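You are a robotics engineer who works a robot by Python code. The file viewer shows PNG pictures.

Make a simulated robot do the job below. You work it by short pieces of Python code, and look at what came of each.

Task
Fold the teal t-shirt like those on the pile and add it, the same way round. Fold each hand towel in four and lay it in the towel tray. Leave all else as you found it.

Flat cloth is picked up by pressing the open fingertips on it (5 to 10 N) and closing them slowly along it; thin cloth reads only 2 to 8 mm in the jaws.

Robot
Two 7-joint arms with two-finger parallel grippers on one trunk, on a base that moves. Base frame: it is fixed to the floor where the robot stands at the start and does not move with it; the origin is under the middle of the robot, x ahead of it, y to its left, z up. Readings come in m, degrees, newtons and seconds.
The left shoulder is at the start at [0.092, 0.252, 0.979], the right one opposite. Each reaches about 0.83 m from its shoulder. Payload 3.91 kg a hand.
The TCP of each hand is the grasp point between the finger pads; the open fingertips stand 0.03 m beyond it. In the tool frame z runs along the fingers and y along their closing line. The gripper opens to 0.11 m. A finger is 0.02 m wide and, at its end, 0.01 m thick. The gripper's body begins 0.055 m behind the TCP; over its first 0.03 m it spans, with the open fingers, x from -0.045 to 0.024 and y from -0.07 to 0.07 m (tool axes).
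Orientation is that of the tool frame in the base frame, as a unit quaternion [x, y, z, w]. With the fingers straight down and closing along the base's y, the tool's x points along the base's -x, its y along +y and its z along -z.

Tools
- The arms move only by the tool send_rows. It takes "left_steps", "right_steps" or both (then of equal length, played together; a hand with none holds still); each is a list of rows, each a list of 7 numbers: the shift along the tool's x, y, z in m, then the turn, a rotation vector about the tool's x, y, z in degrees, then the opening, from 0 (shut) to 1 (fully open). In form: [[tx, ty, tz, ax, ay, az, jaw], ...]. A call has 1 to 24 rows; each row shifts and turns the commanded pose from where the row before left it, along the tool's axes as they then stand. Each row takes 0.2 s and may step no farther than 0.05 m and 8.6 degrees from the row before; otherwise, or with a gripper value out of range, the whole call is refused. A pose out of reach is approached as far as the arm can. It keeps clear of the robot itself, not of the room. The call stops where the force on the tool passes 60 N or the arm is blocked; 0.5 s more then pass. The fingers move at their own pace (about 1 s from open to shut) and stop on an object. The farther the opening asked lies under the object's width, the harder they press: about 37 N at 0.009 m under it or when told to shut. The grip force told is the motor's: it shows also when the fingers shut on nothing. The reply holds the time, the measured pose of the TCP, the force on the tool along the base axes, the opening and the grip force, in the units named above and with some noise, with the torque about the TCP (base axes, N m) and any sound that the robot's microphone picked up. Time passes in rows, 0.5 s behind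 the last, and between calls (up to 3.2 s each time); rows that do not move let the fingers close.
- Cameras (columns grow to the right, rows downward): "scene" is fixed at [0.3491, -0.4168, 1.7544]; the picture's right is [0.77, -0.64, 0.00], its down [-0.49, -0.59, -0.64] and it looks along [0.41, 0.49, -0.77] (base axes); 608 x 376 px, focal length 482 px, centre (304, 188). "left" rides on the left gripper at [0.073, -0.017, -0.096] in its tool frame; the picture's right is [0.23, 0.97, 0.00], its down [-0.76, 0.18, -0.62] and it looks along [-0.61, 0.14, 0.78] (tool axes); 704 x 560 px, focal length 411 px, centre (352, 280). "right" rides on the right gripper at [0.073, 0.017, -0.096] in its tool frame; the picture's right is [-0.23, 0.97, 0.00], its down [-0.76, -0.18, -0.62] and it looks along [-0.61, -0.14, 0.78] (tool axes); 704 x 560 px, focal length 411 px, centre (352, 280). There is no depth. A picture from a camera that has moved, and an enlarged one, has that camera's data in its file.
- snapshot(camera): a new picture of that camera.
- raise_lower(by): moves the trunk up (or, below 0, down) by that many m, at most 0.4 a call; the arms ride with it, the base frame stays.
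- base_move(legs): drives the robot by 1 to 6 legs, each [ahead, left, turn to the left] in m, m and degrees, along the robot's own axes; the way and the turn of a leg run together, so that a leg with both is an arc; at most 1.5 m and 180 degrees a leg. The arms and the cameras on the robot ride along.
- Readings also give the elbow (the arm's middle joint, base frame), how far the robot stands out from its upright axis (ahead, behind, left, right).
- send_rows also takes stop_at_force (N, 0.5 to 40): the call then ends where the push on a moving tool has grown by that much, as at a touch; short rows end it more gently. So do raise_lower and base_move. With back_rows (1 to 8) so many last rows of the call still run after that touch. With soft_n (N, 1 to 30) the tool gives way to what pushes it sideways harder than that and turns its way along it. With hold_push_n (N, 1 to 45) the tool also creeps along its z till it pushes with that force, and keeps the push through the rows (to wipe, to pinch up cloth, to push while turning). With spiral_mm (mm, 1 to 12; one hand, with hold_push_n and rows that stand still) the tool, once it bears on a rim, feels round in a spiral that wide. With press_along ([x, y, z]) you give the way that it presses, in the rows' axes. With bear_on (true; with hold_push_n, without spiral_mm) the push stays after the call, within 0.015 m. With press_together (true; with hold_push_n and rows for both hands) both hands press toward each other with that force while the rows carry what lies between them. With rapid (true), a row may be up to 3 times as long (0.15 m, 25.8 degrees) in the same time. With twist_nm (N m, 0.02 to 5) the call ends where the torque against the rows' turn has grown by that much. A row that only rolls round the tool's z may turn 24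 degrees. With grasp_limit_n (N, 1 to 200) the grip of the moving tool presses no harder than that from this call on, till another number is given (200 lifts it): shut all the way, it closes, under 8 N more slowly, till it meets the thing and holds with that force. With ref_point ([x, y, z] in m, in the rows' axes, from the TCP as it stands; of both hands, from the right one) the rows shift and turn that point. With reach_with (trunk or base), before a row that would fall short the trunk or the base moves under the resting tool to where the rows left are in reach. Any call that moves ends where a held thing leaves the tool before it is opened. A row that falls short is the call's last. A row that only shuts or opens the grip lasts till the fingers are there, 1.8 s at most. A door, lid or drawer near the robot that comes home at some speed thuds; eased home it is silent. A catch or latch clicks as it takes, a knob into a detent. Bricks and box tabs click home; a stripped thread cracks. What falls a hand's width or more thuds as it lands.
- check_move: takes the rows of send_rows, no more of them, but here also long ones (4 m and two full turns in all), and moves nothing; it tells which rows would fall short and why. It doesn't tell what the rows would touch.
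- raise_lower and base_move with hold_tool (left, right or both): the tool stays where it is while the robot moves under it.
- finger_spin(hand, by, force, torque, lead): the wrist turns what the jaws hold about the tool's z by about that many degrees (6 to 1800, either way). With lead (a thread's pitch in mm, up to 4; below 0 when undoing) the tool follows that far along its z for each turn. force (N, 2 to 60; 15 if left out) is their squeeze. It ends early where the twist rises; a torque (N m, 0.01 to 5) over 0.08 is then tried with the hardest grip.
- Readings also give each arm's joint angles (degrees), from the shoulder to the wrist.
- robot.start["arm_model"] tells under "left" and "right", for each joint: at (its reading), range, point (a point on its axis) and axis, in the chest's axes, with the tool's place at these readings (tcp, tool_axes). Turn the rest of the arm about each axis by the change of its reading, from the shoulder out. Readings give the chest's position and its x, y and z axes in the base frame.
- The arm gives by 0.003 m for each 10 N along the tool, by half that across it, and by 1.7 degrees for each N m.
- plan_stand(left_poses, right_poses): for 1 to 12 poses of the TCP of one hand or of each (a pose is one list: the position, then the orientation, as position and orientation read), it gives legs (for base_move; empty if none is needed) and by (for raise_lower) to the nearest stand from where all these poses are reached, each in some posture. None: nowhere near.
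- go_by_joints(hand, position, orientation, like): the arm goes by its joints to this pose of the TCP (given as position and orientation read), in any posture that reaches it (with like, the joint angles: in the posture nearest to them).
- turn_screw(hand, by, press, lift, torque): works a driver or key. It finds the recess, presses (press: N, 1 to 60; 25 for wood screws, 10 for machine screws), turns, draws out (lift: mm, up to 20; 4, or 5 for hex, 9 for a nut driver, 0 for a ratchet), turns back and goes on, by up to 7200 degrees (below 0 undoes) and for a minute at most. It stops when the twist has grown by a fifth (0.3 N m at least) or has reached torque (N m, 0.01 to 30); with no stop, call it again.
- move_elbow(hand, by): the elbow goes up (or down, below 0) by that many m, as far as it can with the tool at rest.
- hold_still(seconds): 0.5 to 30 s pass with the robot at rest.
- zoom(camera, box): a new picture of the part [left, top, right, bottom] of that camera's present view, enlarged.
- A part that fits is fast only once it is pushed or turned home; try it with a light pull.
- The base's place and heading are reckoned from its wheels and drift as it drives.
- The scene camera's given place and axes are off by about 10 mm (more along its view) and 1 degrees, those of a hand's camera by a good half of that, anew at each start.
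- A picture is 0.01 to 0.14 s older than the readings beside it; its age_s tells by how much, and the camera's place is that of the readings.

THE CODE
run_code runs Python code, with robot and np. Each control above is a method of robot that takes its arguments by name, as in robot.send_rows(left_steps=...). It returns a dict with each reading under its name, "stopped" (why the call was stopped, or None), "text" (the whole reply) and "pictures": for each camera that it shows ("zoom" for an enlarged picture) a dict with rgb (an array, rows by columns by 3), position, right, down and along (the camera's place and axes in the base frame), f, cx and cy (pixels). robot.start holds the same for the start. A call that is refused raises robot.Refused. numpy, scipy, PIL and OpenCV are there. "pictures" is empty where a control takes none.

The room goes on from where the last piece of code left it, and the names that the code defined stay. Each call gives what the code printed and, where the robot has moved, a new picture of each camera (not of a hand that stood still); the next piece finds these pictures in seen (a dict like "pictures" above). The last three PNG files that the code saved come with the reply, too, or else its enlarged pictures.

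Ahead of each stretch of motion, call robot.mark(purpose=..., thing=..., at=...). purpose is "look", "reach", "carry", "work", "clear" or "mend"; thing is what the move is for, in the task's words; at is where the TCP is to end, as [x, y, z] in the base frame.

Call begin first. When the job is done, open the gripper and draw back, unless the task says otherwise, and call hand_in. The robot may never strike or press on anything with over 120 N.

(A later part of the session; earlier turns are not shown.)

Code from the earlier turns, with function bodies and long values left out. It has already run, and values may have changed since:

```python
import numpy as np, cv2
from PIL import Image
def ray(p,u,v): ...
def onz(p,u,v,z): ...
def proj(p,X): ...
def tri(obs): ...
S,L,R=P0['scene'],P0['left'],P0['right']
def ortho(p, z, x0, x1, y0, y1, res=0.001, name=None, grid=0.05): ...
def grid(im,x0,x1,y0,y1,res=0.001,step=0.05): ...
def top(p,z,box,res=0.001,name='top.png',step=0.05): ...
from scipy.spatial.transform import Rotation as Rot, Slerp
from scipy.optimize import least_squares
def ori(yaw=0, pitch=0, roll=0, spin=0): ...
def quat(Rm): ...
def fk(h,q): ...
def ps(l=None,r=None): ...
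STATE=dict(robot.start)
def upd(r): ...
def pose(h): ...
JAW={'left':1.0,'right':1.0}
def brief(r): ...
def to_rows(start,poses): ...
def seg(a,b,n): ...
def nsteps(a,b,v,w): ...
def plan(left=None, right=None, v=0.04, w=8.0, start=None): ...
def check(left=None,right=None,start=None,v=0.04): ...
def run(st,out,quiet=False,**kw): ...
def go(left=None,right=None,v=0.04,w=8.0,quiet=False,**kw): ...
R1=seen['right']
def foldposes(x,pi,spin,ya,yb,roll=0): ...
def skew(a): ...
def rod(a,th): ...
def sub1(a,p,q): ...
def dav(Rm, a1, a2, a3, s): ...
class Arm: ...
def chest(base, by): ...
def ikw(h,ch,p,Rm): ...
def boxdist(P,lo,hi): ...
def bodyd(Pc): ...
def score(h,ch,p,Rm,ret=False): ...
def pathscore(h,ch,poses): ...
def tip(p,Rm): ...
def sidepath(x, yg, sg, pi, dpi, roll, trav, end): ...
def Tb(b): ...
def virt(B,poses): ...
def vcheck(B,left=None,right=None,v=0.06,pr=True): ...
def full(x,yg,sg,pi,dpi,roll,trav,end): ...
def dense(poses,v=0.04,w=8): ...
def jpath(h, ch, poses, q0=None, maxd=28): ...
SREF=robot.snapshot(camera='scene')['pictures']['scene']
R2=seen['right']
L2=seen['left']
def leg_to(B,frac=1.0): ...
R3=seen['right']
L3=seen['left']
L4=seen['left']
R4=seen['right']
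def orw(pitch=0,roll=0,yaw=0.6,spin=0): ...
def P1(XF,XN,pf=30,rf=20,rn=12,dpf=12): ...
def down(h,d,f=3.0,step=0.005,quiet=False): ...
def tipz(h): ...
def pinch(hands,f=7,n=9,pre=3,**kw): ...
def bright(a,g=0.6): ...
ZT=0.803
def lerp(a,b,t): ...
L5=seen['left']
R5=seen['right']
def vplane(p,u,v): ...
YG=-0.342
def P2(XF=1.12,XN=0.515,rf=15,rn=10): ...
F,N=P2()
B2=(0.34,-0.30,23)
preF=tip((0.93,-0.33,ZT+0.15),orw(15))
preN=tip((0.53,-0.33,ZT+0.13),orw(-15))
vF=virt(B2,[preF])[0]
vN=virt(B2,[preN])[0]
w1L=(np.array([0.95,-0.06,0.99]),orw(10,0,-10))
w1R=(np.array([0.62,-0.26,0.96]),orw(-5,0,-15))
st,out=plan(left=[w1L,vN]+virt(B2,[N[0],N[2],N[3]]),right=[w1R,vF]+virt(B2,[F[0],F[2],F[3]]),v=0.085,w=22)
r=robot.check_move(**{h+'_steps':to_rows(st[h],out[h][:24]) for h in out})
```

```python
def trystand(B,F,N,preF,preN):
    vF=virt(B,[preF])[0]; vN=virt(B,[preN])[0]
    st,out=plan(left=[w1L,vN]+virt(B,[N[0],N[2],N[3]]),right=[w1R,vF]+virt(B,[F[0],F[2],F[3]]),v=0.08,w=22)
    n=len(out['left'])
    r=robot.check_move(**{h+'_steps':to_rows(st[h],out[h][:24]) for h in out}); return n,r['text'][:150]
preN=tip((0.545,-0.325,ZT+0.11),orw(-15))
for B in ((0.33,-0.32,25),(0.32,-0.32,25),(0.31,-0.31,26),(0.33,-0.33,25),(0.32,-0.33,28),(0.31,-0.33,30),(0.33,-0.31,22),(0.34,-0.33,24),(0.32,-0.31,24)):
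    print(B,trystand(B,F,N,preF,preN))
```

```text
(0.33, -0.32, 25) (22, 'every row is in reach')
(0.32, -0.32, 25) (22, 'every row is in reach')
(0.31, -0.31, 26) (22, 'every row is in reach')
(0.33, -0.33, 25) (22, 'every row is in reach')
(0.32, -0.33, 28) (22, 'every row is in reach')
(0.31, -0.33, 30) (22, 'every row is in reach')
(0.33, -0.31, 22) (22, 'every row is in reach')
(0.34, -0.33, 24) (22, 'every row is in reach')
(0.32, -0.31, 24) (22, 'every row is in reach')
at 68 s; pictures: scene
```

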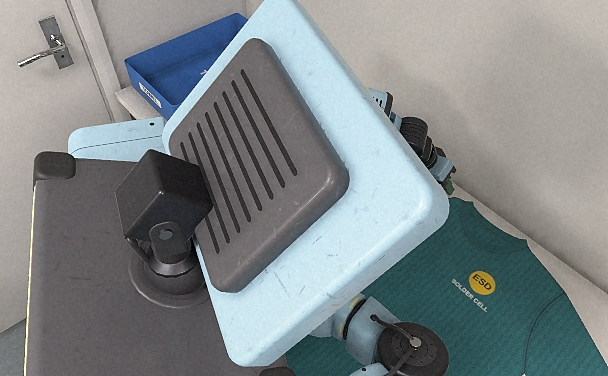

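```python
B2=(0.325,-0.32,25)
vF=virt(B2,[preF])[0]; vN=virt(B2,[preN])[0]
c=check(left=[w1L,vN],right=[w1R,vF])
if 'every row' in c['text']:
    robot.mark(purpose='reach',thing='teal t-shirt',at=[float(x) for x in preF[0]])
    r=go(left=[(*w1L,0.45),(*vN,0.45)],right=[(*w1R,0.45),(*vF,0.45)],v=0.045)
    if not r['stopped'] and 'out of reach' not in r['text']:
        lg=leg_to(B2); print(lg)
        r=upd(robot.base_move(legs=[lg])); brief(r)
```

```text
every row is in reach
t=72.1 stopped=None base=[0.3401, -0.0943, -21.9]
 left: p=[0.4919, -0.2623, 0.9441] q=[0.391, 0.911, 0.051, -0.122] F=[0.0, 0.3, -0.2] open=0.0499 grip=0.1 j=[117.7, -12.3, -101.9, 108.1, -73.4, 75.1, -88.6] elb=[0.742, -0.0911, 1.2009]
 right: p=[0.7424, -0.5367, 0.9816] q=[0.388, 0.912, -0.051, 0.119] F=[-0.2, 0.4, 0.4] open=0.0495 grip=0.1 j=[114.6, 48.0, -95.1, 104.2, 75.8, -83.8, 81.5] elb=[0.437, -0.649, 1.1851]
[-0.021803131517788125, -0.23162150945455465, 46.900000000000006]
t=74.9 stopped=None base=[0.3286, -0.3186, 26.0]
 left: p=[0.5545, -0.3245, 0.9443] q=[-0.012, 0.991, -0.003, -0.132] F=[-0.1, 0.0, 0.0] open=0.0499 grip=0.2 j=[117.6, -12.1, -101.9, 108.3, -73.5, 75.0, -88.6] elb=[0.5949, -0.023, 1.2011]
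 right: p=[0.9258, -0.3236, 0.9815] q=[-0.016, 0.991, 0.002, 0.13] F=[-0.4, 0.1, 0.3] open=0.0495 grip=0.0 j=[114.6, 48.0, -95.1, 104.2, 75.8, -83.8, 81.5] elb=[0.8051, -0.6249, 1.185]
at 75 s; pictures: scene, right, left
```

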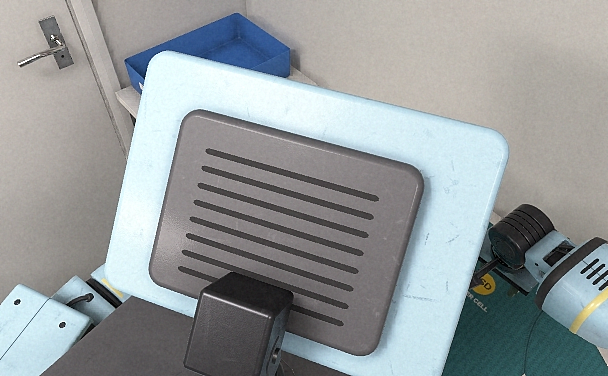

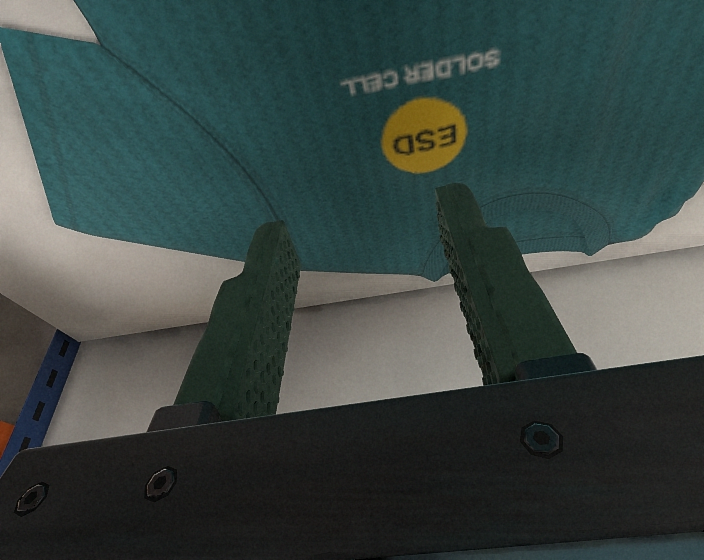

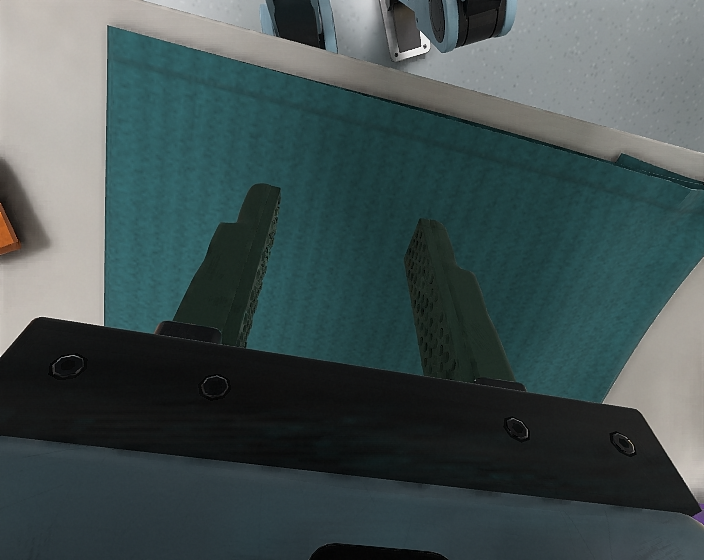

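```python
print(r['text'][-420:])
L6=seen['left']; R6=seen['right']
_=top(R6,ZT,(0.85,1.25,-0.75,0.0),0.0007,'t1.png')
_=top(L6,ZT,(0.42,0.75,-0.55,0.05),0.0007,'t2.png')
```

```text
-0.01]
right_opening: 0.0495
right_grasp_force: 0.0
right_joint angles: [114.6, 48.0, -95.1, 104.2, 75.8, -83.8, 81.5]
right_elbow: [0.8051, -0.6249, 1.185]
trunk travel left (down, up): [-0.438, 0.077]
robot x, y, heading: [0.3286, -0.3186, 26.0]
stands out: [0.57, 0.28, 0.32, 0.55]
chest position: [0.3586, -0.3081, 1.1858]
chest axes: [[0.8318, 0.4035, -0.3812], [-0.4366, 0.8996, -0.0003], [0.3428, 0.1667, 0.9245]]
at 75 s; pictures: t1.png, t2.png
```

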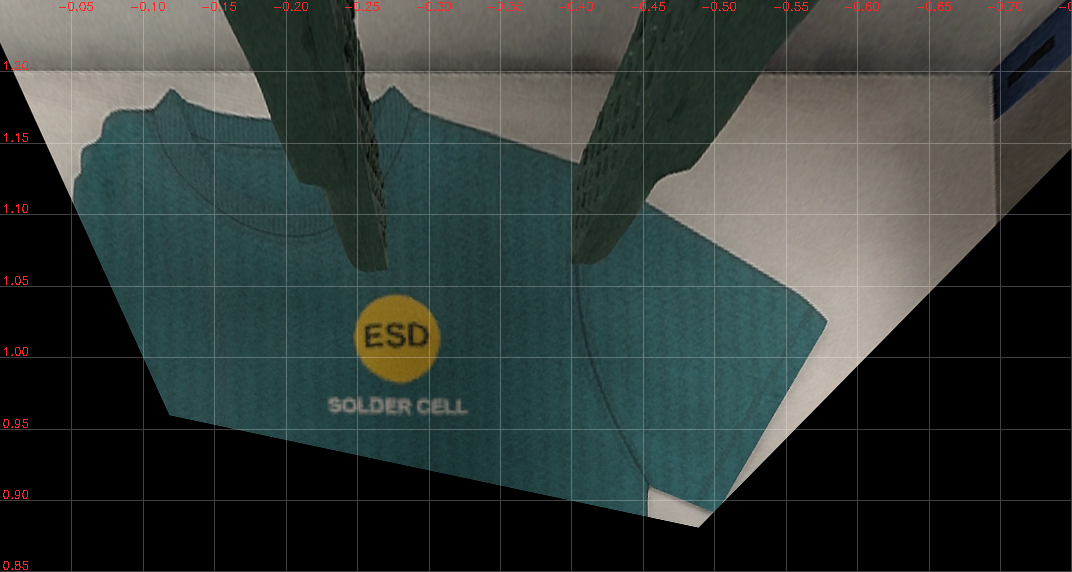

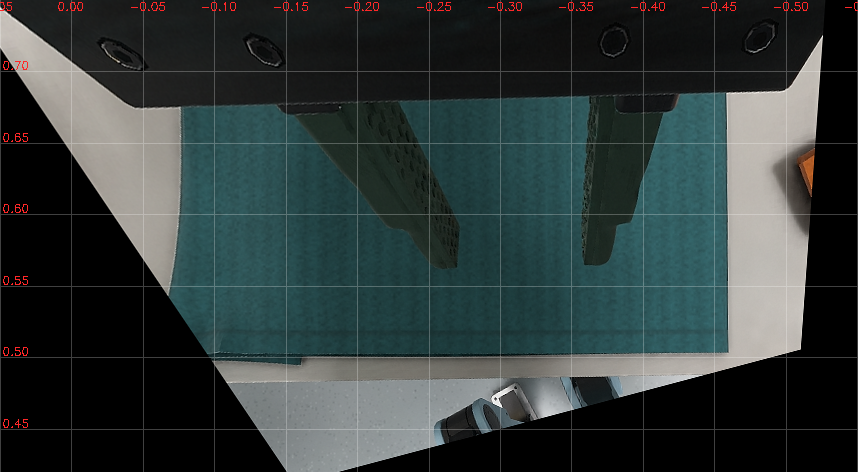

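```python
def draw_fingers(p,h,name):
    P,Rm=pose(h); o=STATE[h+'_opening']/2
    im=bright(p['rgb']); x0,y0,s=200,150,4
    im=cv2.resize(im[y0:y0+170,x0:x0+300],None,fx=s,fy=s,interpolation=cv2.INTER_CUBIC)
    for sy in (1,-1):
        pts=[proj(p,P+Rm@np.array([x,sy*o,z])) for x,z in ((0.01,-0.01),(0.01,0.03),(-0.01,0.03),(-0.01,-0.01))]
        print(h,sy,np.round(pts[1],1),np.round(pts[2],1))
        cv2.polylines(im,[np.round((np.array(pts)-[x0,y0])*s).astype(np.int32)],False,(255,0,0),1)
    Image.fromarray(im).save(name)
draw_fingers(R6,'right','z1.png'); draw_fingers(L6,'left','z2.png')
```

```text
right 1 [419.3 181.6] [426.5 232.5]
right -1 [275.6 212.1] [293.9 258.4]
left 1 [429.  212.7] [410.8 258.4]
left -1 [285.9 181.9] [278.5 232.3]
at 75 s; pictures: z1.png, z2.png
```

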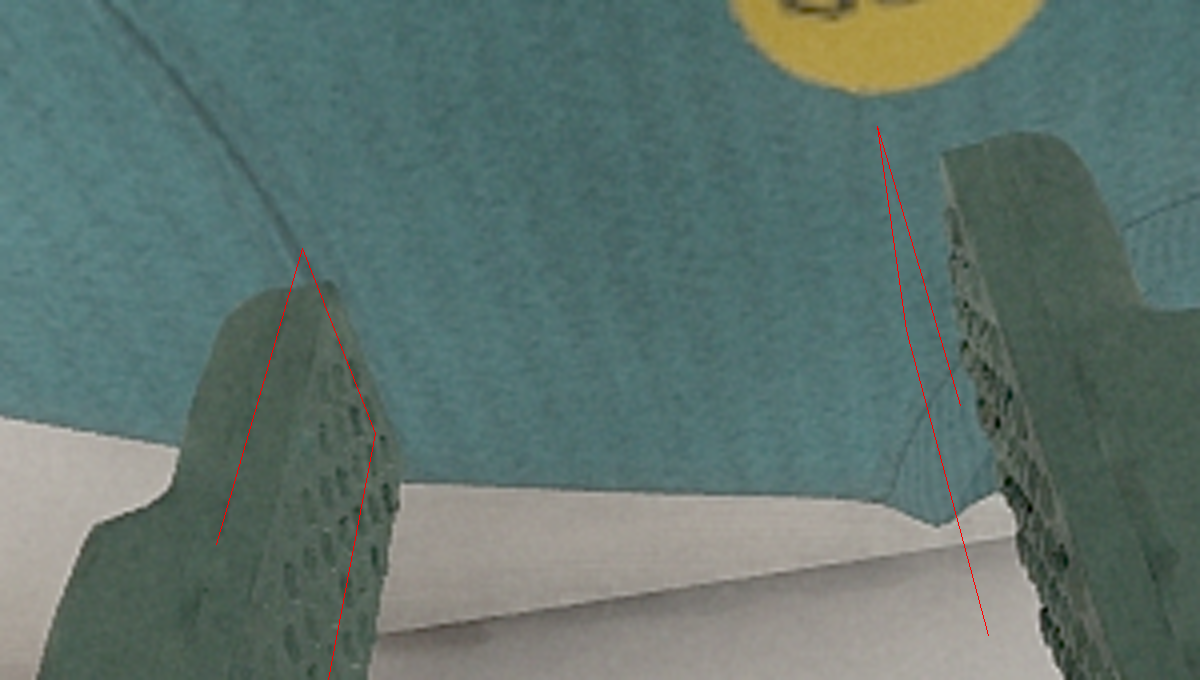

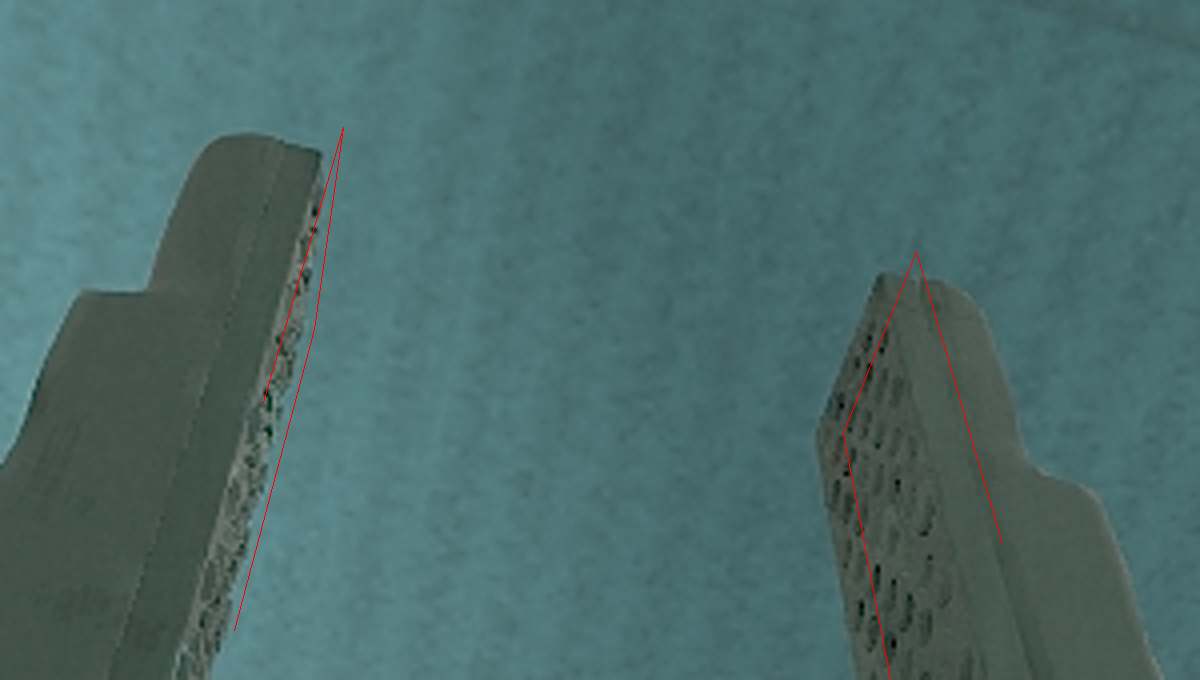

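```python
XF,XN=1.12,0.525; YF,YN=-0.35,-0.361
gF=tip((XF,YF,ZT+0.016),orw(25)); gN=tip((XN,YN,ZT+0.012),orw(-15))
tF=tip((XF+0.006,-0.072,ZT+0.225),orw(45,15)); tN=tip((XN-0.006,-0.085,ZT+0.205),orw(-23,10))
eF=tip((XF+0.005,YF+0.022,ZT+0.018),orw(27,15)); eN=tip((XN-0.006,YN+0.022,ZT+0.016),orw(-15,8))
c=check(right=[gF,tF,eF],left=[gN,tN,eN],v=0.05)
```

```text
every row is in reach
at 75 s; pictures: scene
```

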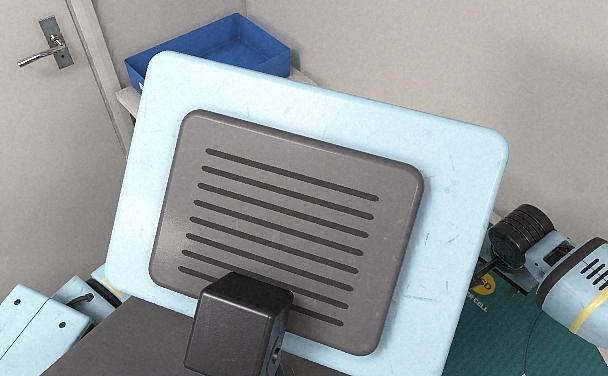

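```python
def pinch2(sh,f=6.5,n=9,pre=3,**kw):
    # sh: hand -> world shift made while the jaws close
    rows={}
    for h,s in sh.items():
        j0=JAW[h]; Rm=pose(h)[1]; d=Rm.T@np.array(s,float)/n
        rows[h+'_steps']=[[0,0,0,0,0,0,float(j0)]]*pre+[[*map(float,d),0,0,0,float(j)] for j in np.linspace(j0,0,n+1)[1:]]+[[0,0,0,0,0,0,0.0]]*2
    r=upd(robot.send_rows(**rows,hold_push_n=f,**kw))
    for h in sh: JAW[h]=0.0
    brief(r); return r
robot.mark(purpose='reach',thing='teal t-shirt',at=[float(x) for x in gF[0]])
r=go(right=[gF],left=[gN],v=0.035)
r=go(right=[tip((XF,YF,ZT+0.007),orw(25))],left=[tip((XN,YN,ZT+0.005),orw(-15))],v=0.005,stop_at_force=3)
r=pinch2({'right':(0,0.022,0),'left':(0,0.022,0)})
```

```text
t=76.8 stopped=None base=[0.3287, -0.3189, 26.0]
 left: p=[0.5326, -0.3613, 0.8439] q=[-0.008, 0.991, -0.001, -0.133] F=[-0.3, 0.0, 0.2] open=0.0499 grip=0.1 j=[98.2, -17.7, -108.8, 100.9, -90.6, 77.2, -85.8] elb=[0.5879, -0.06, 1.0949]
 right: p=[1.1079, -0.3498, 0.8469] q=[-0.005, 0.977, 0.0, 0.215] F=[-0.6, 0.3, 0.2] open=0.0495 grip=0.0 j=[100.3, 34.3, -98.4, 56.2, 68.2, -56.8, 57.7] elb=[0.8131, -0.55, 1.115]
t=77.8 stopped=None base=[0.3287, -0.3189, 26.0]
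 left: p=[0.5333, -0.3609, 0.8371] q=[-0.004, 0.992, -0.001, -0.127] F=[-0.5, -0.1, 0.2] open=0.0499 grip=0.0 j=[97.9, -17.8, -109.7, 100.7, -91.7, 76.7, -86.2] elb=[0.588, -0.0609, 1.0931]
 right: p=[1.1067, -0.3502, 0.8357] q=[-0.004, 0.976, 0.003, 0.217] F=[-0.3, 0.2, 0.0] open=0.0495 grip=0.1 j=[99.2, 34.1, -98.4, 55.8, 67.4, -55.4, 58.3] elb=[0.811, -0.549, 1.108]
t=81.0 stopped=None base=[0.3287, -0.3189, 26.0]
 left: p=[0.5308, -0.3404, 0.8325] q=[-0.002, 0.992, -0.004, -0.128] F=[0.4, -1.8, 5.2] open=0.0033 grip=37.3 j=[98.2, -14.2, -110.5, 103.9, -92.6, 75.6, -86.6] elb=[0.586, -0.0399, 1.0921]
 right: p=[1.1123, -0.3296, 0.8278] q=[-0.001, 0.975, 0.003, 0.221] F=[-1.9, -1.5, 6.2] open=0.0031 grip=37.6 j=[97.8, 29.1, -97.3, 48.9, 67.5, -54.7, 56.8] elb=[0.8103, -0.5211, 1.099]
at 81 s; pictures: scene, right, left
```

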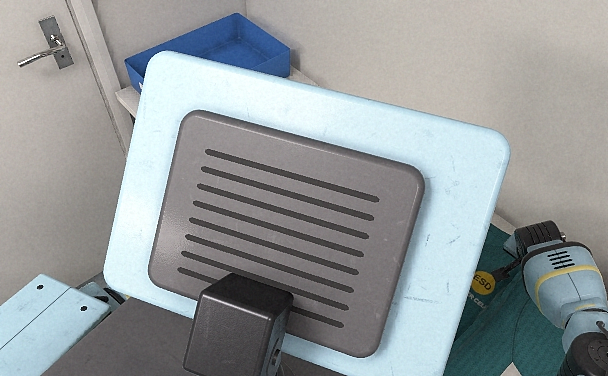

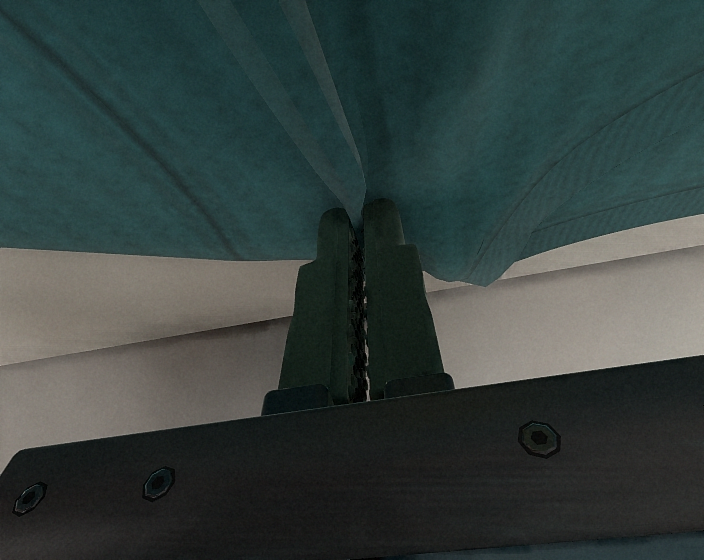

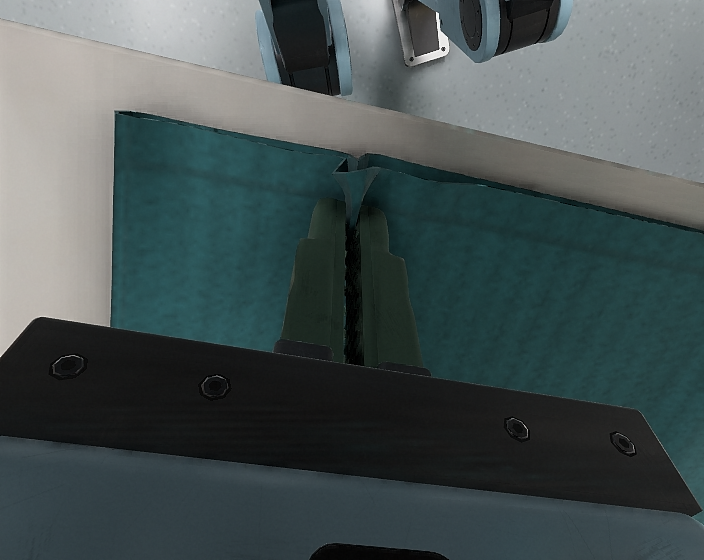

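```python
XF,XN=1.124,0.524
m1=tip((XF+0.002,YF+0.03,ZT+0.03),orw(27,2)); n1=tip((XN-0.002,YN+0.03,ZT+0.03),orw(-16,1))
tF=tip((XF+0.005,-0.075,ZT+0.222),orw(45,15)); tN=tip((XN-0.005,-0.088,ZT+0.205),orw(-23,10))
m2=tip((XF+0.004,YF+0.13,ZT+0.135),orw(36,9)); n2=tip((XN-0.004,YN+0.13,ZT+0.125),orw(-20,6))
c=check(right=[m1,m2,tF],left=[n1,n2,tN])
if 'every row' in c['text']:
    robot.mark(purpose='work',thing='teal t-shirt',at=[float(x) for x in tF[0]])
    r=go(right=[m1,m2,tF],left=[n1,n2,tN],v=0.022)
```

```text
every row is in reach
t=85.4 stopped=None base=[0.3286, -0.3189, 26.0]
 left: p=[0.5308, -0.0931, 1.0343] q=[-0.021, 0.976, 0.084, -0.198] F=[0.9, 0.0, -0.5] open=0.0033 grip=37.2 j=[122.0, 25.2, -93.8, 126.1, -62.9, 100.3, -102.1] elb=[0.4939, 0.1638, 1.229]
 right: p=[1.1072, -0.0796, 1.0416] q=[0.04, 0.918, 0.123, 0.376] F=[-2.0, 0.1, -0.3] open=0.0031 grip=36.9 j=[112.1, -2.5, -91.4, 24.2, 58.5, -53.9, 68.8] elb=[0.764, -0.3419, 1.1762]
at 85 s; pictures: scene, right, left
```

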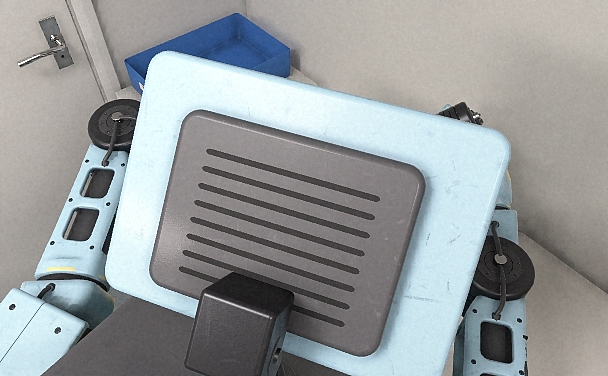

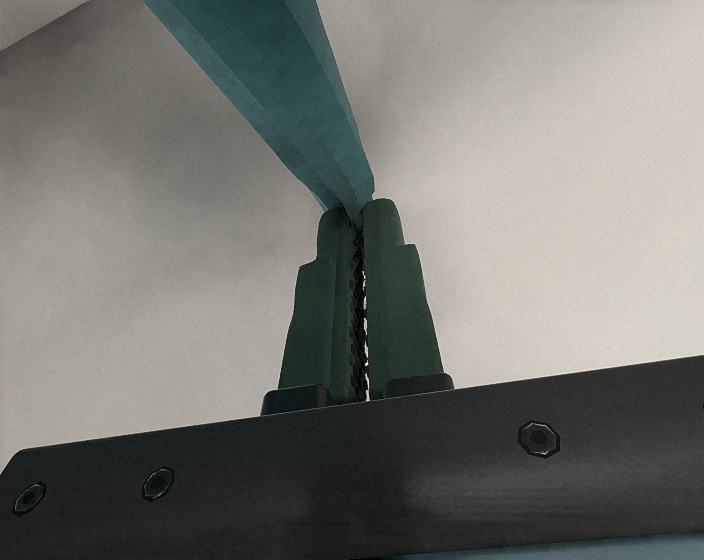

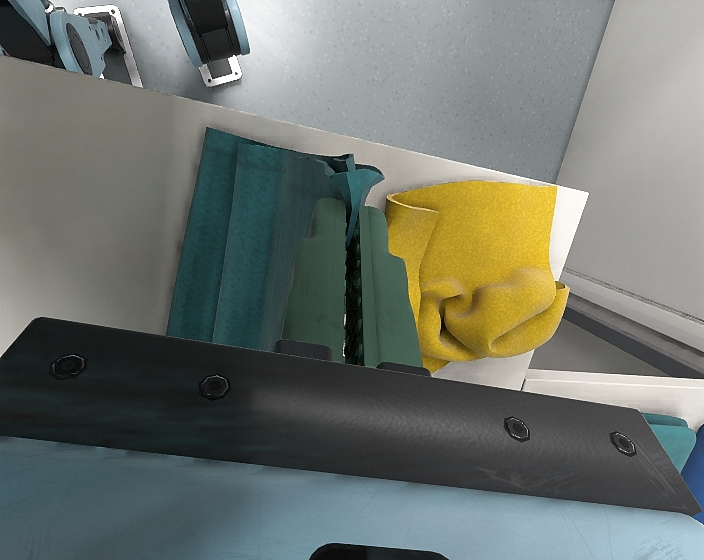

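```python
print(onz(seen['left'],207,127,ZT))
a1=tip((XF+0.005,-0.08,ZT+0.21),orw(45,15)); b1=tip((XN-0.005,-0.093,ZT+0.195),orw(-23,10))
eF=tip((XF+0.004,YF+0.019,ZT+0.015),orw(27,15)); eN=tip((XN-0.005,YN+0.019,ZT+0.015),orw(-15,8))
c=check(right=[a1,eF],left=[b1,eN])
if 'every row' in c['text']:
    robot.mark(purpose='work',thing='teal t-shirt',at=[float(x) for x in eF[0]])
    r=go(right=[a1,eF],left=[b1,eN],v=0.017)
```

```text
[ 0.4949 -0.153   0.803 ]
every row is in reach
t=91.4 stopped=None base=[0.3287, -0.319, 26.0]
 left: p=[0.5273, -0.3443, 0.8448] q=[-0.017, 0.988, 0.073, -0.133] F=[0.6, 0.5, 0.0] open=0.0033 grip=37.1 j=[93.7, -18.1, -106.4, 100.3, -93.3, 90.2, -82.7] elb=[0.582, -0.0659, 1.071]
 right: p=[1.1134, -0.3376, 0.8436] q=[0.029, 0.964, 0.128, 0.23] F=[-1.2, 0.3, 0.6] open=0.0031 grip=37.2 j=[96.1, 38.8, -91.8, 59.2, 71.0, -45.1, 58.1] elb=[0.807, -0.5771, 1.0992]
at 91 s; pictures: scene, right, left
```

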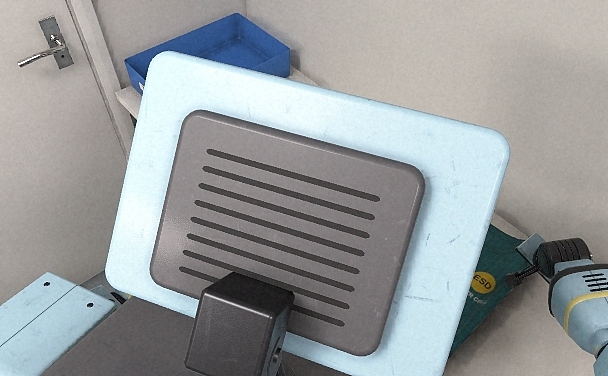

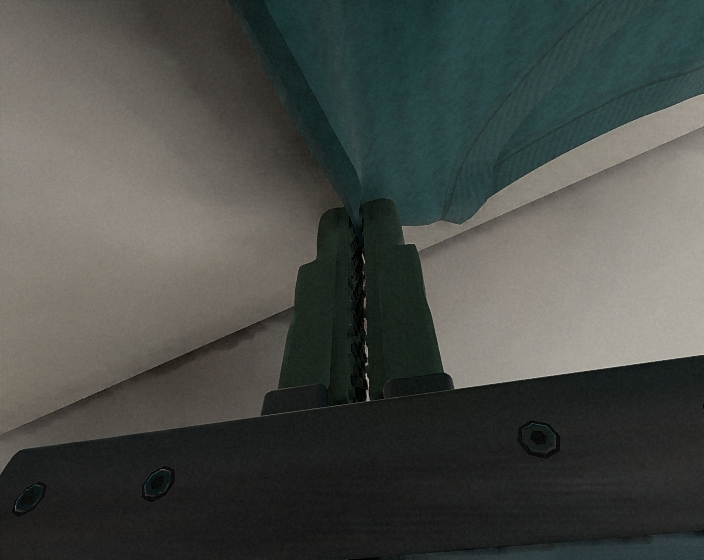

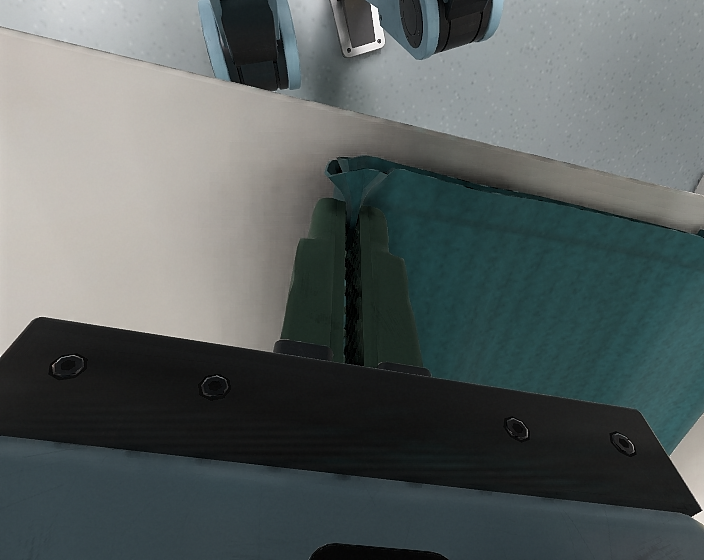

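```python
pl,Rl=pose('left'); pr,Rr=pose('right')
upF=tip((0.95,-0.28,ZT+0.17),orw(12)); upN=tip((0.62,-0.22,ZT+0.17),orw(-5))
wl=[(pl+[0.008,-0.004,0.03],Rl,0.3),(*upN,0.6)]; wr=[(pr+[-0.005,-0.008,0.03],Rr,0.3),(*upF,0.6)]
c=check(left=wl,right=wr)
if 'every row' in c['text']:
    robot.mark(purpose='clear',thing='teal t-shirt',at=[float(x) for x in upF[0]])
    r=go(left=[(pl,Rl,0.27)],right=[(pr,Rr,0.27)],quiet=True)
    r=go(left=wl,right=wr,v=[0.015,0.04])
```

```text
every row is in reach
t=95.1 stopped=None base=[0.3287, -0.3189, 26.0]
 left: p=[0.622, -0.2198, 1.0026] q=[-0.006, 0.999, -0.002, -0.043] F=[-0.3, -0.1, -0.1] open=0.0662 grip=0.0 j=[107.8, 6.3, -83.6, 113.9, -86.9, 97.6, -97.4] elb=[0.5619, 0.078, 1.1542]
 right: p=[0.9436, -0.2794, 1.0025] q=[-0.006, 0.994, 0.002, 0.106] F=[-0.2, 0.2, 0.1] open=0.066 grip=0.1 j=[115.4, 39.4, -92.5, 92.7, 80.3, -86.8, 78.9] elb=[0.8159, -0.5759, 1.191]
at 95 s; pictures: scene, right, left
```

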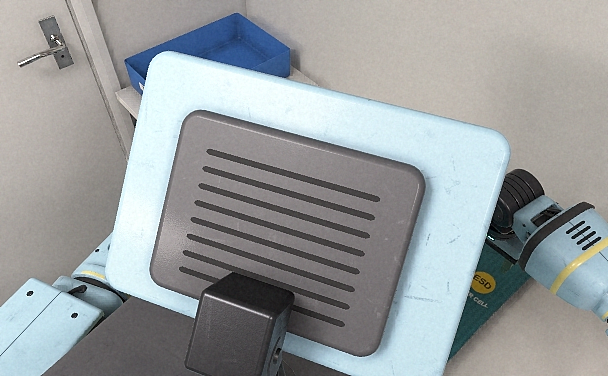

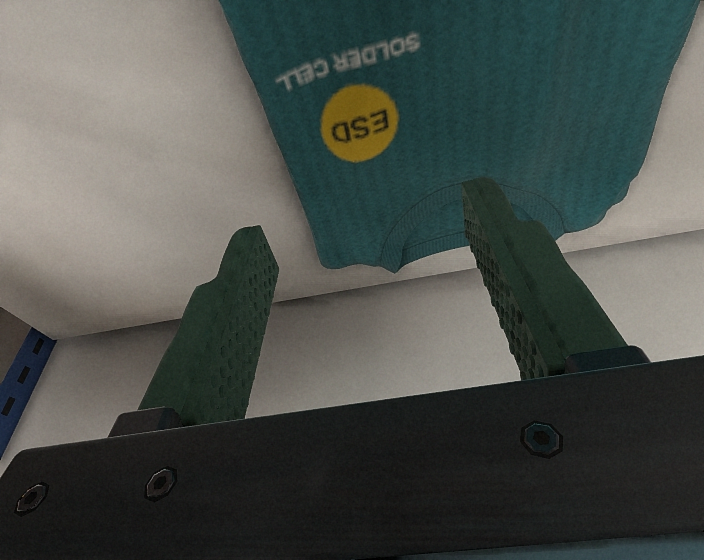

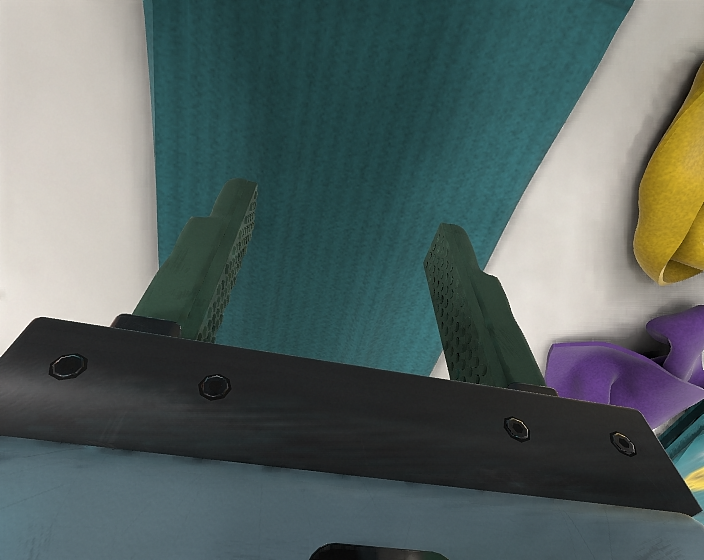

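```python
L7=seen['left']; R7=seen['right']
box=(0.48,1.25,-0.5,0.1)
a=ortho(R7,ZT+0.008,*box,0.001); b=ortho(L7,ZT+0.008,*box,0.001); a[int((1.25-0.86)/0.001):]=b[int((1.25-0.86)/0.001):]
Image.fromarray(grid(bright(a,0.8),*box,0.001)).save('t1.png')
def subpix(p,u,v,w=4):
    g=cv2.cvtColor(p['rgb'],cv2.COLOR_RGB2GRAY).astype(np.float32)
    c=cv2.cornerSubPix(g,np.array([[[u-0.5,v-0.5]]],np.float32),(w,w),(-1,-1),(3,40,0.01))[0,0]+0.5
    return c if np.hypot(c[0]-u,c[1]-v)<2.5 else np.array([u,v],float)
def crops(items,name,r=24,s=5,cols=6):
    T=[]
    for lab,p,u,v in items:
        M=np.array([[s,0,r*s-s*(u-0.5)],[0,s,r*s-s*(v-0.5)]],float)
        t=cv2.warpAffine(bright(p['rgb'],0.8),M,(2*r*s,2*r*s),flags=cv2.INTER_CUBIC)
        cv2.drawMarker(t,(r*s,r*s),(255,0,0),cv2.MARKER_CROSS,14,1); cv2.putText(t,f'{lab} {u:.0f},{v:.0f}',(2,12),0,0.42,(255,255,0),1); T.append(t)
    while len(T)%cols: T.append(np.zeros_like(T[0]))
    Image.fromarray(np.vstack([np.hstack(T[i:i+cols]) for i in range(0,len(T),cols)])).save(name)
PIC=dict(S=SREF,L=L,R=R,R1=R1,L2=L2,R2=R2,L3=L3,R3=R3,L4=L4,R4=R4,L5=L5,R5=R5,L6=L6,R6=R6,L7=L7,R7=R7)
OBS=[('hemL','S',216.5,334),('hemL','L',285,81),('hemL','R3',497,263),('hemL','R4',555,35),
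('tabFL','S',154,267),('tabFL','L',571,125),
('armL','S',356,227),('armL','L3',413,192),('armL','L4',550,43),
('slowL','S',339,220),('slowL','L3',475,187),('slowL','L4',644,29),
('stipL','S',353,174),('stipL','L3',491,297),('stipL','L4',609,222),
('colR','S',541,250),('colR','R1',494,306),('colR','L3',85,307),('colR','L4',90,247),
('tabBR','R1',311,342),('tabBR','R6',80,341),('tabBR','R7',55,339),
('seamB','S',374,126),('seamB','L3',511,360),('seamB','L4',568,340),
('ylc','L',518,116),('flap','R5',217,158),('flap','L6',621,153),
('orc','R',258.5,335),('orc','R1',325,47),('orc','L6',21,246),('pur','S',311,246),('pur','L3',532,53),('pur','L7',552,343),('pur','L2',0,140)]
OBS=[(n,k,*subpix(PIC[k],u,v,3)) for n,k,u,v in OBS]
crops([(n+k,PIC[k],u,v) for n,k,u,v in OBS],'z1.png',r=16,s=5,cols=8)
```

```text
Traceback (most recent call last):
  File "code47", line 29, in <module>
    OBS=[(n,k,*subpix(PIC[k],u,v,3)) for n,k,u,v in OBS]
               ~~~~~~^^^^^^^^^^^^^^
  File "code47", line 8, in subpix
    c=cv2.cornerSubPix(g,np.array([[[u-0.5,v-0.5]]],np.float32),(w,w),(-1,-1),(3,40,0.01))[0,0]+0.5
      ~~~~~~~~~~~~~~~~^^^^^^^^^^^^^^^^^^^^^^^^^^^^^^^^^^^^^^^^^^^^^^^^^^^^^^^^^^^^^^^^^^^^
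cv2.error: OpenCV(4.12.0) /io/opencv/modules/imgproc/src/cornersubpix.cpp:99: error: (-215:Assertion failed) Rect(0, 0, src.cols, src.rows).contains(cT) in function 'cornerSubPix'
at 95 s; pictures: t1.png
```

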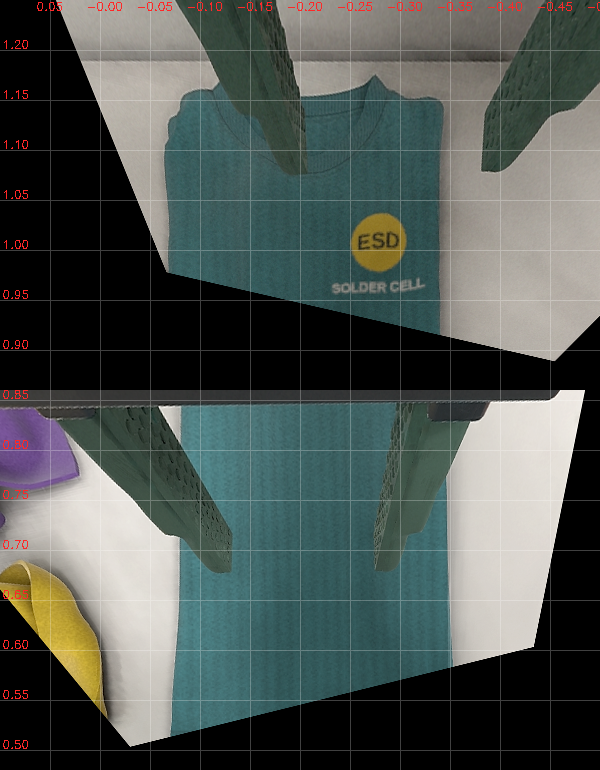

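```python
OBS=[o for o in OBS if not (o[0]=='pur' and o[1]=='L2')]
OBS=[(n,k,*subpix(PIC[k],u,v,3)) for n,k,u,v in OBS]
crops([(n+k,PIC[k],u,v) for n,k,u,v in OBS],'z1.png',r=16,s=5,cols=8)
```

```text
at 95 s; pictures: z1.png
```

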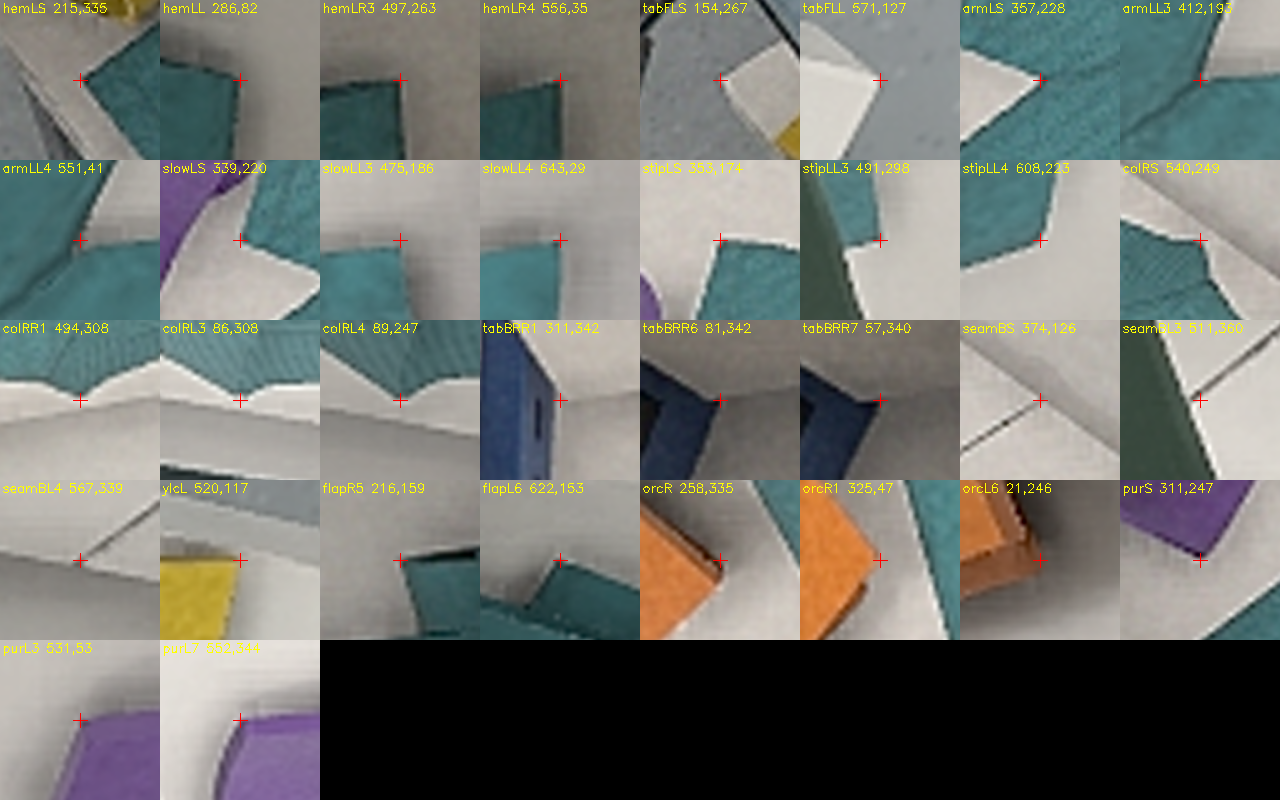

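```python
OB=[o for o in OBS if (o[0],o[1]) not in (('seamB','L3'),('orc','L6'),('ylc','L'))]
STAND={'S':0,'L':0,'R':0,'R1':0,'L2':0,'R2':0,'L3':1,'R3':1,'L4':2,'R4':2,'L5':2,'R5':2,'L6':3,'R6':3,'L7':3,'R7':3}
BASEP={1:(0.209,-0.057),2:(0.34,-0.094),3:(0.329,-0.319)}
def camof(k): return {'S':'scene','L':'left','R':'right'}[k[0]]
def corr(p,d,drift=None,bp=(0,0),e=None):
    M=np.array([p['right'],p['down'],p['along']]).T; M=Rot.from_matrix(M).as_matrix()
    pos=np.array(p['position'])+M@d[3:]; M=M@Rot.from_rotvec(d[:3]).as_matrix()
    if e is not None: pos=pos+e[3:]; M=Rot.from_rotvec(e[:3]).as_matrix()@M
    if drift is not None:
        Rz=Rot.from_euler('z',drift[2]).as_matrix(); c=np.array([bp[0],bp[1],0]); pos=Rz@(pos-c)+c+[drift[0],drift[1],0]; M=Rz@M
    q=dict(p); q.update(position=pos,right=M[:,0],down=M[:,1],along=M[:,2]); return q
# nominal mounts in the tool frame
def mount(p,P,Rm): return dict(position=Rm.T@(p['position']-P),right=Rm.T@p['right'],down=Rm.T@p['down'],along=Rm.T@p['along'],f=p['f'],cx=p['cx'],cy=p['cy'])
MT={'left':dict(position=np.array([0.073,-0.017,-0.096])),'right':dict(position=np.array([0.073,0.017,-0.096]))}
for h,p in (('left',L7),('right',R7)):
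    MT[h]=mount(p,*pose(h)); print(h,MT[h])
FING=[('right',0.0495,1,1,435.5,188.3),('right',0.0495,-1,1,283.3,220.8),('right',0.0495,-1,-1,300.5,266.3),
('left',0.0499,-1,1,280.5,188),('left',0.0499,1,1,420,218.3),('left',0.0499,1,-1,404,258.8),
('right',0.11,1,1,534.5,167),('right',0.11,-1,1,202,239),('right',0.11,-1,-1,224,278),('left',0.11,-1,1,193,169),('left',0.11,1,1,497,235),('left',0.11,1,-1,475,274)]
LINES=[('front',k,u,v) for k,u,v in (('L',300,63),('L',100,17),('R',100,224),('R',600,89),('R4',100,118),('R4',500,15),('R5',100,159),('R5',600,30),('L6',200,14),('L6',650,137),('S',200,330))]
names=sorted({o[0] for o in OB}); pics=sorted({o[1] for o in OB if o[1]!='S'})
X0=np.array([onz(PIC[[o for o in OB if o[0]==n][0][1]],*[o for o in OB if o[0]==n][0][2:],0.803) for n in names])
zpr={n:((0.800,0.001) if n.startswith(('tab','seam')) else (0.81,0.01) if n in('orc','pur') else (0.803,0.001)) for n in names}
def unpack(x):
    cam={c:x[6*i:6*i+6] for i,c in enumerate(('scene','left','right'))}; dr={0:None,1:x[18:21],2:x[21:24],3:x[24:27]}; fg=x[27:30]
    E={k:x[30+6*i:36+6*i] for i,k in enumerate(pics)}; X=x[30+6*len(pics):].reshape(-1,3); return cam,dr,fg,E,X
def resid(x):
    cam,dr,fg,E,X=unpack(x); r=[]
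    PC={k:corr(PIC[k],cam[camof(k)],dr[STAND[k]],BASEP.get(STAND[k],(0,0)),E.get(k)) for k in pics+['S']}
    for n,k,u,v in OB: r+=list((proj(PC[k],X[names.index(n)])-[u,v])/(0.7 if k=='S' else 1.0))
    for i,n in enumerate(names): r.append((X[i,2]-zpr[n][0])/zpr[n][1])
    for h,o,sy,sx,u,v in FING: r+=list((proj(corr(MT[h],cam[h]),[sx*(0.01+fg[0]),sy*(o/2+fg[1]),0.03+fg[2]])-[u,v])/1.2)
    r+=list(fg/0.001)
    r+=list(cam['scene']/np.r_[[np.radians(0.7)]*3,0.007,0.007,0.012])
    for h in ('left','right'): r+=list(cam[h]/np.r_[[np.radians(0.4)]*3,0.0035,0.0035,0.005])
    r+=list(dr[1]/[0.003,0.003,0.004])+list((dr[2]-dr[1])/[0.002,0.002,0.003])+list((dr[3]-dr[2])/[0.004,0.004,0.008])
    for k in pics: r+=list(E[k]/np.r_[[np.radians(0.2)]*3,[0.002]*3])
    return np.array(r)
sol=least_squares(resid,np.r_[np.zeros(30+6*len(pics)),X0.ravel()],x_scale=0.01)
cam,dr,fg,E,X=unpack(sol.x); print(sol.cost,len(sol.fun)-len(sol.x))
for c in cam: print(c,np.degrees(cam[c][:3]),cam[c][3:])
print(dr,fg); [print(n,X[i]) for i,n in enumerate(names)]
CAM={c:cam[c].copy() for c in cam}
def cc(p,name): return corr(p,CAM[name])
SC=cc(SREF,'scene')
_=top(SC,0.835,(0.6,1.25,0.15,0.95),0.0008,'t1.png')
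```

```text
left {'position': array([ 0.0726, -0.0171, -0.0961]), 'right': array([0.2288, 0.9735, 0.0009]), 'down': array([-0.7611,  0.1795, -0.6233]), 'along': array([-0.6068,  0.142 ,  0.7821]), 'f': 410.9, 'cx': 352.0, 'cy': 280.0}
right {'position': array([ 0.0719,  0.0165, -0.0949]), 'right': array([-0.2261,  0.9741,  0.0002]), 'down': array([-0.762 , -0.1767, -0.6231]), 'along': array([-0.6069, -0.141 ,  0.7822]), 'f': 410.9, 'cx': 352.0, 'cy': 280.0}
16.692223240314135 64
scene [ 0.1982  0.6984 -0.4896] [ 0.0049 -0.003  -0.0005]
left [ 0.2679  0.2964 -0.0348] [ 0.0014  0.001  -0.0087]
right [-0.0913 -0.4104  0.0261] [-0.0028 -0.0025  0.0024]
{0: None, 1: array([-0.0013, -0.0008,  0.0015]), 2: array([-0.0016, -0.0014,  0.0024]), 3: array([-0.0022, -0.0006,  0.0076])} [-0.0004  0.0009 -0.0007]
armL [0.8959 0.0122 0.8031]
colR [ 1.1898 -0.304   0.8029]
flap [ 0.4843 -0.1504  0.8028]
hemL [0.483  0.0013 0.803 ]
orc [ 0.6305 -0.5007  0.8116]
pur [0.7758 0.0407 0.8026]
seamB [1.1879 0.2447 0.7999]
slowL [0.8763 0.057  0.8026]
stipL [1.0066 0.1451 0.8032]
tabBR [ 1.2035 -0.6962  0.7999]
tabFL [0.4632 0.2258 0.8   ]
at 95 s; pictures: t1.png
```

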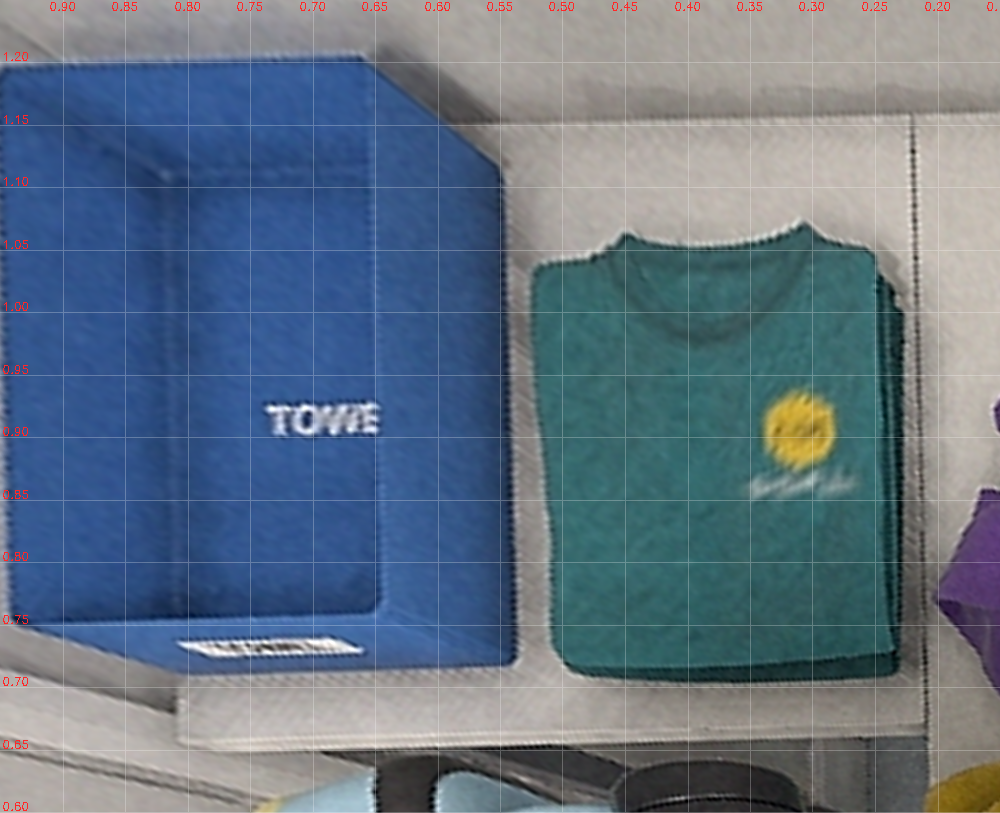

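```python
L3c=corr(L3,CAM['left'],dr[1],BASEP[1]); L4c=corr(L4,CAM['left'],dr[2],BASEP[2]); Lc=cc(L,'left'); L2c=cc(L2,'left')
crops([('S',SREF,338.2,136.9),('L3',L3,563,356),('L4',L4,685,305),('S',SREF,246,198),('L',L,470,352),('L2',L2,275,250),('S',SREF,275,90),('L3',L3,693,383),('S',SREF,330,122)],'z1.png',r=25,s=5,cols=5)
print(tri([(SC,338.2,136.9),(L3c,563,356),(L4c,685,305)]))
print(tri([(SC,330,122),(L3c,693,383)]))
# tray: vertical corner edge seen by the scene camera
for nm,(ut,vt),(ub,vb) in (('near-right',(176.5,105.5),(182,131)),('far-right',(291,48.5),(290.5,74))):
    b=onz(SC,ub,vb,0.80); o,d=ray(SC,ut,vt); t=np.linalg.norm(b[:2]-o[:2])/np.linalg.norm(d[:2]); print(nm,b,o+t*d)
for uv in ((124.5,60),(237,12.5),(176.5,105.5),(291,48.5)): print(onz(SC,*uv,0.89))
```

```text
(array([1.0518, 0.2553, 0.8318]), [array([ 0.1, -0.4]), array([-0.7,  0.8]), array([ 0.8, -2.1])])
(array([0.967 , 0.2548, 0.9177]), [array([-13.9,   4.7]), array([-43.4,  21.8])])
near-right [0.7411 0.5756 0.8   ] [0.7428 0.575  0.8939]
far-right [1.1502 0.5905 0.8   ] [1.1519 0.5892 0.8954]
[0.7285 0.8583 0.89  ]
[1.1448 0.8721 0.89  ]
[0.7446 0.5794 0.89  ]
[1.1569 0.5955 0.89  ]
at 95 s; pictures: z1.png
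```

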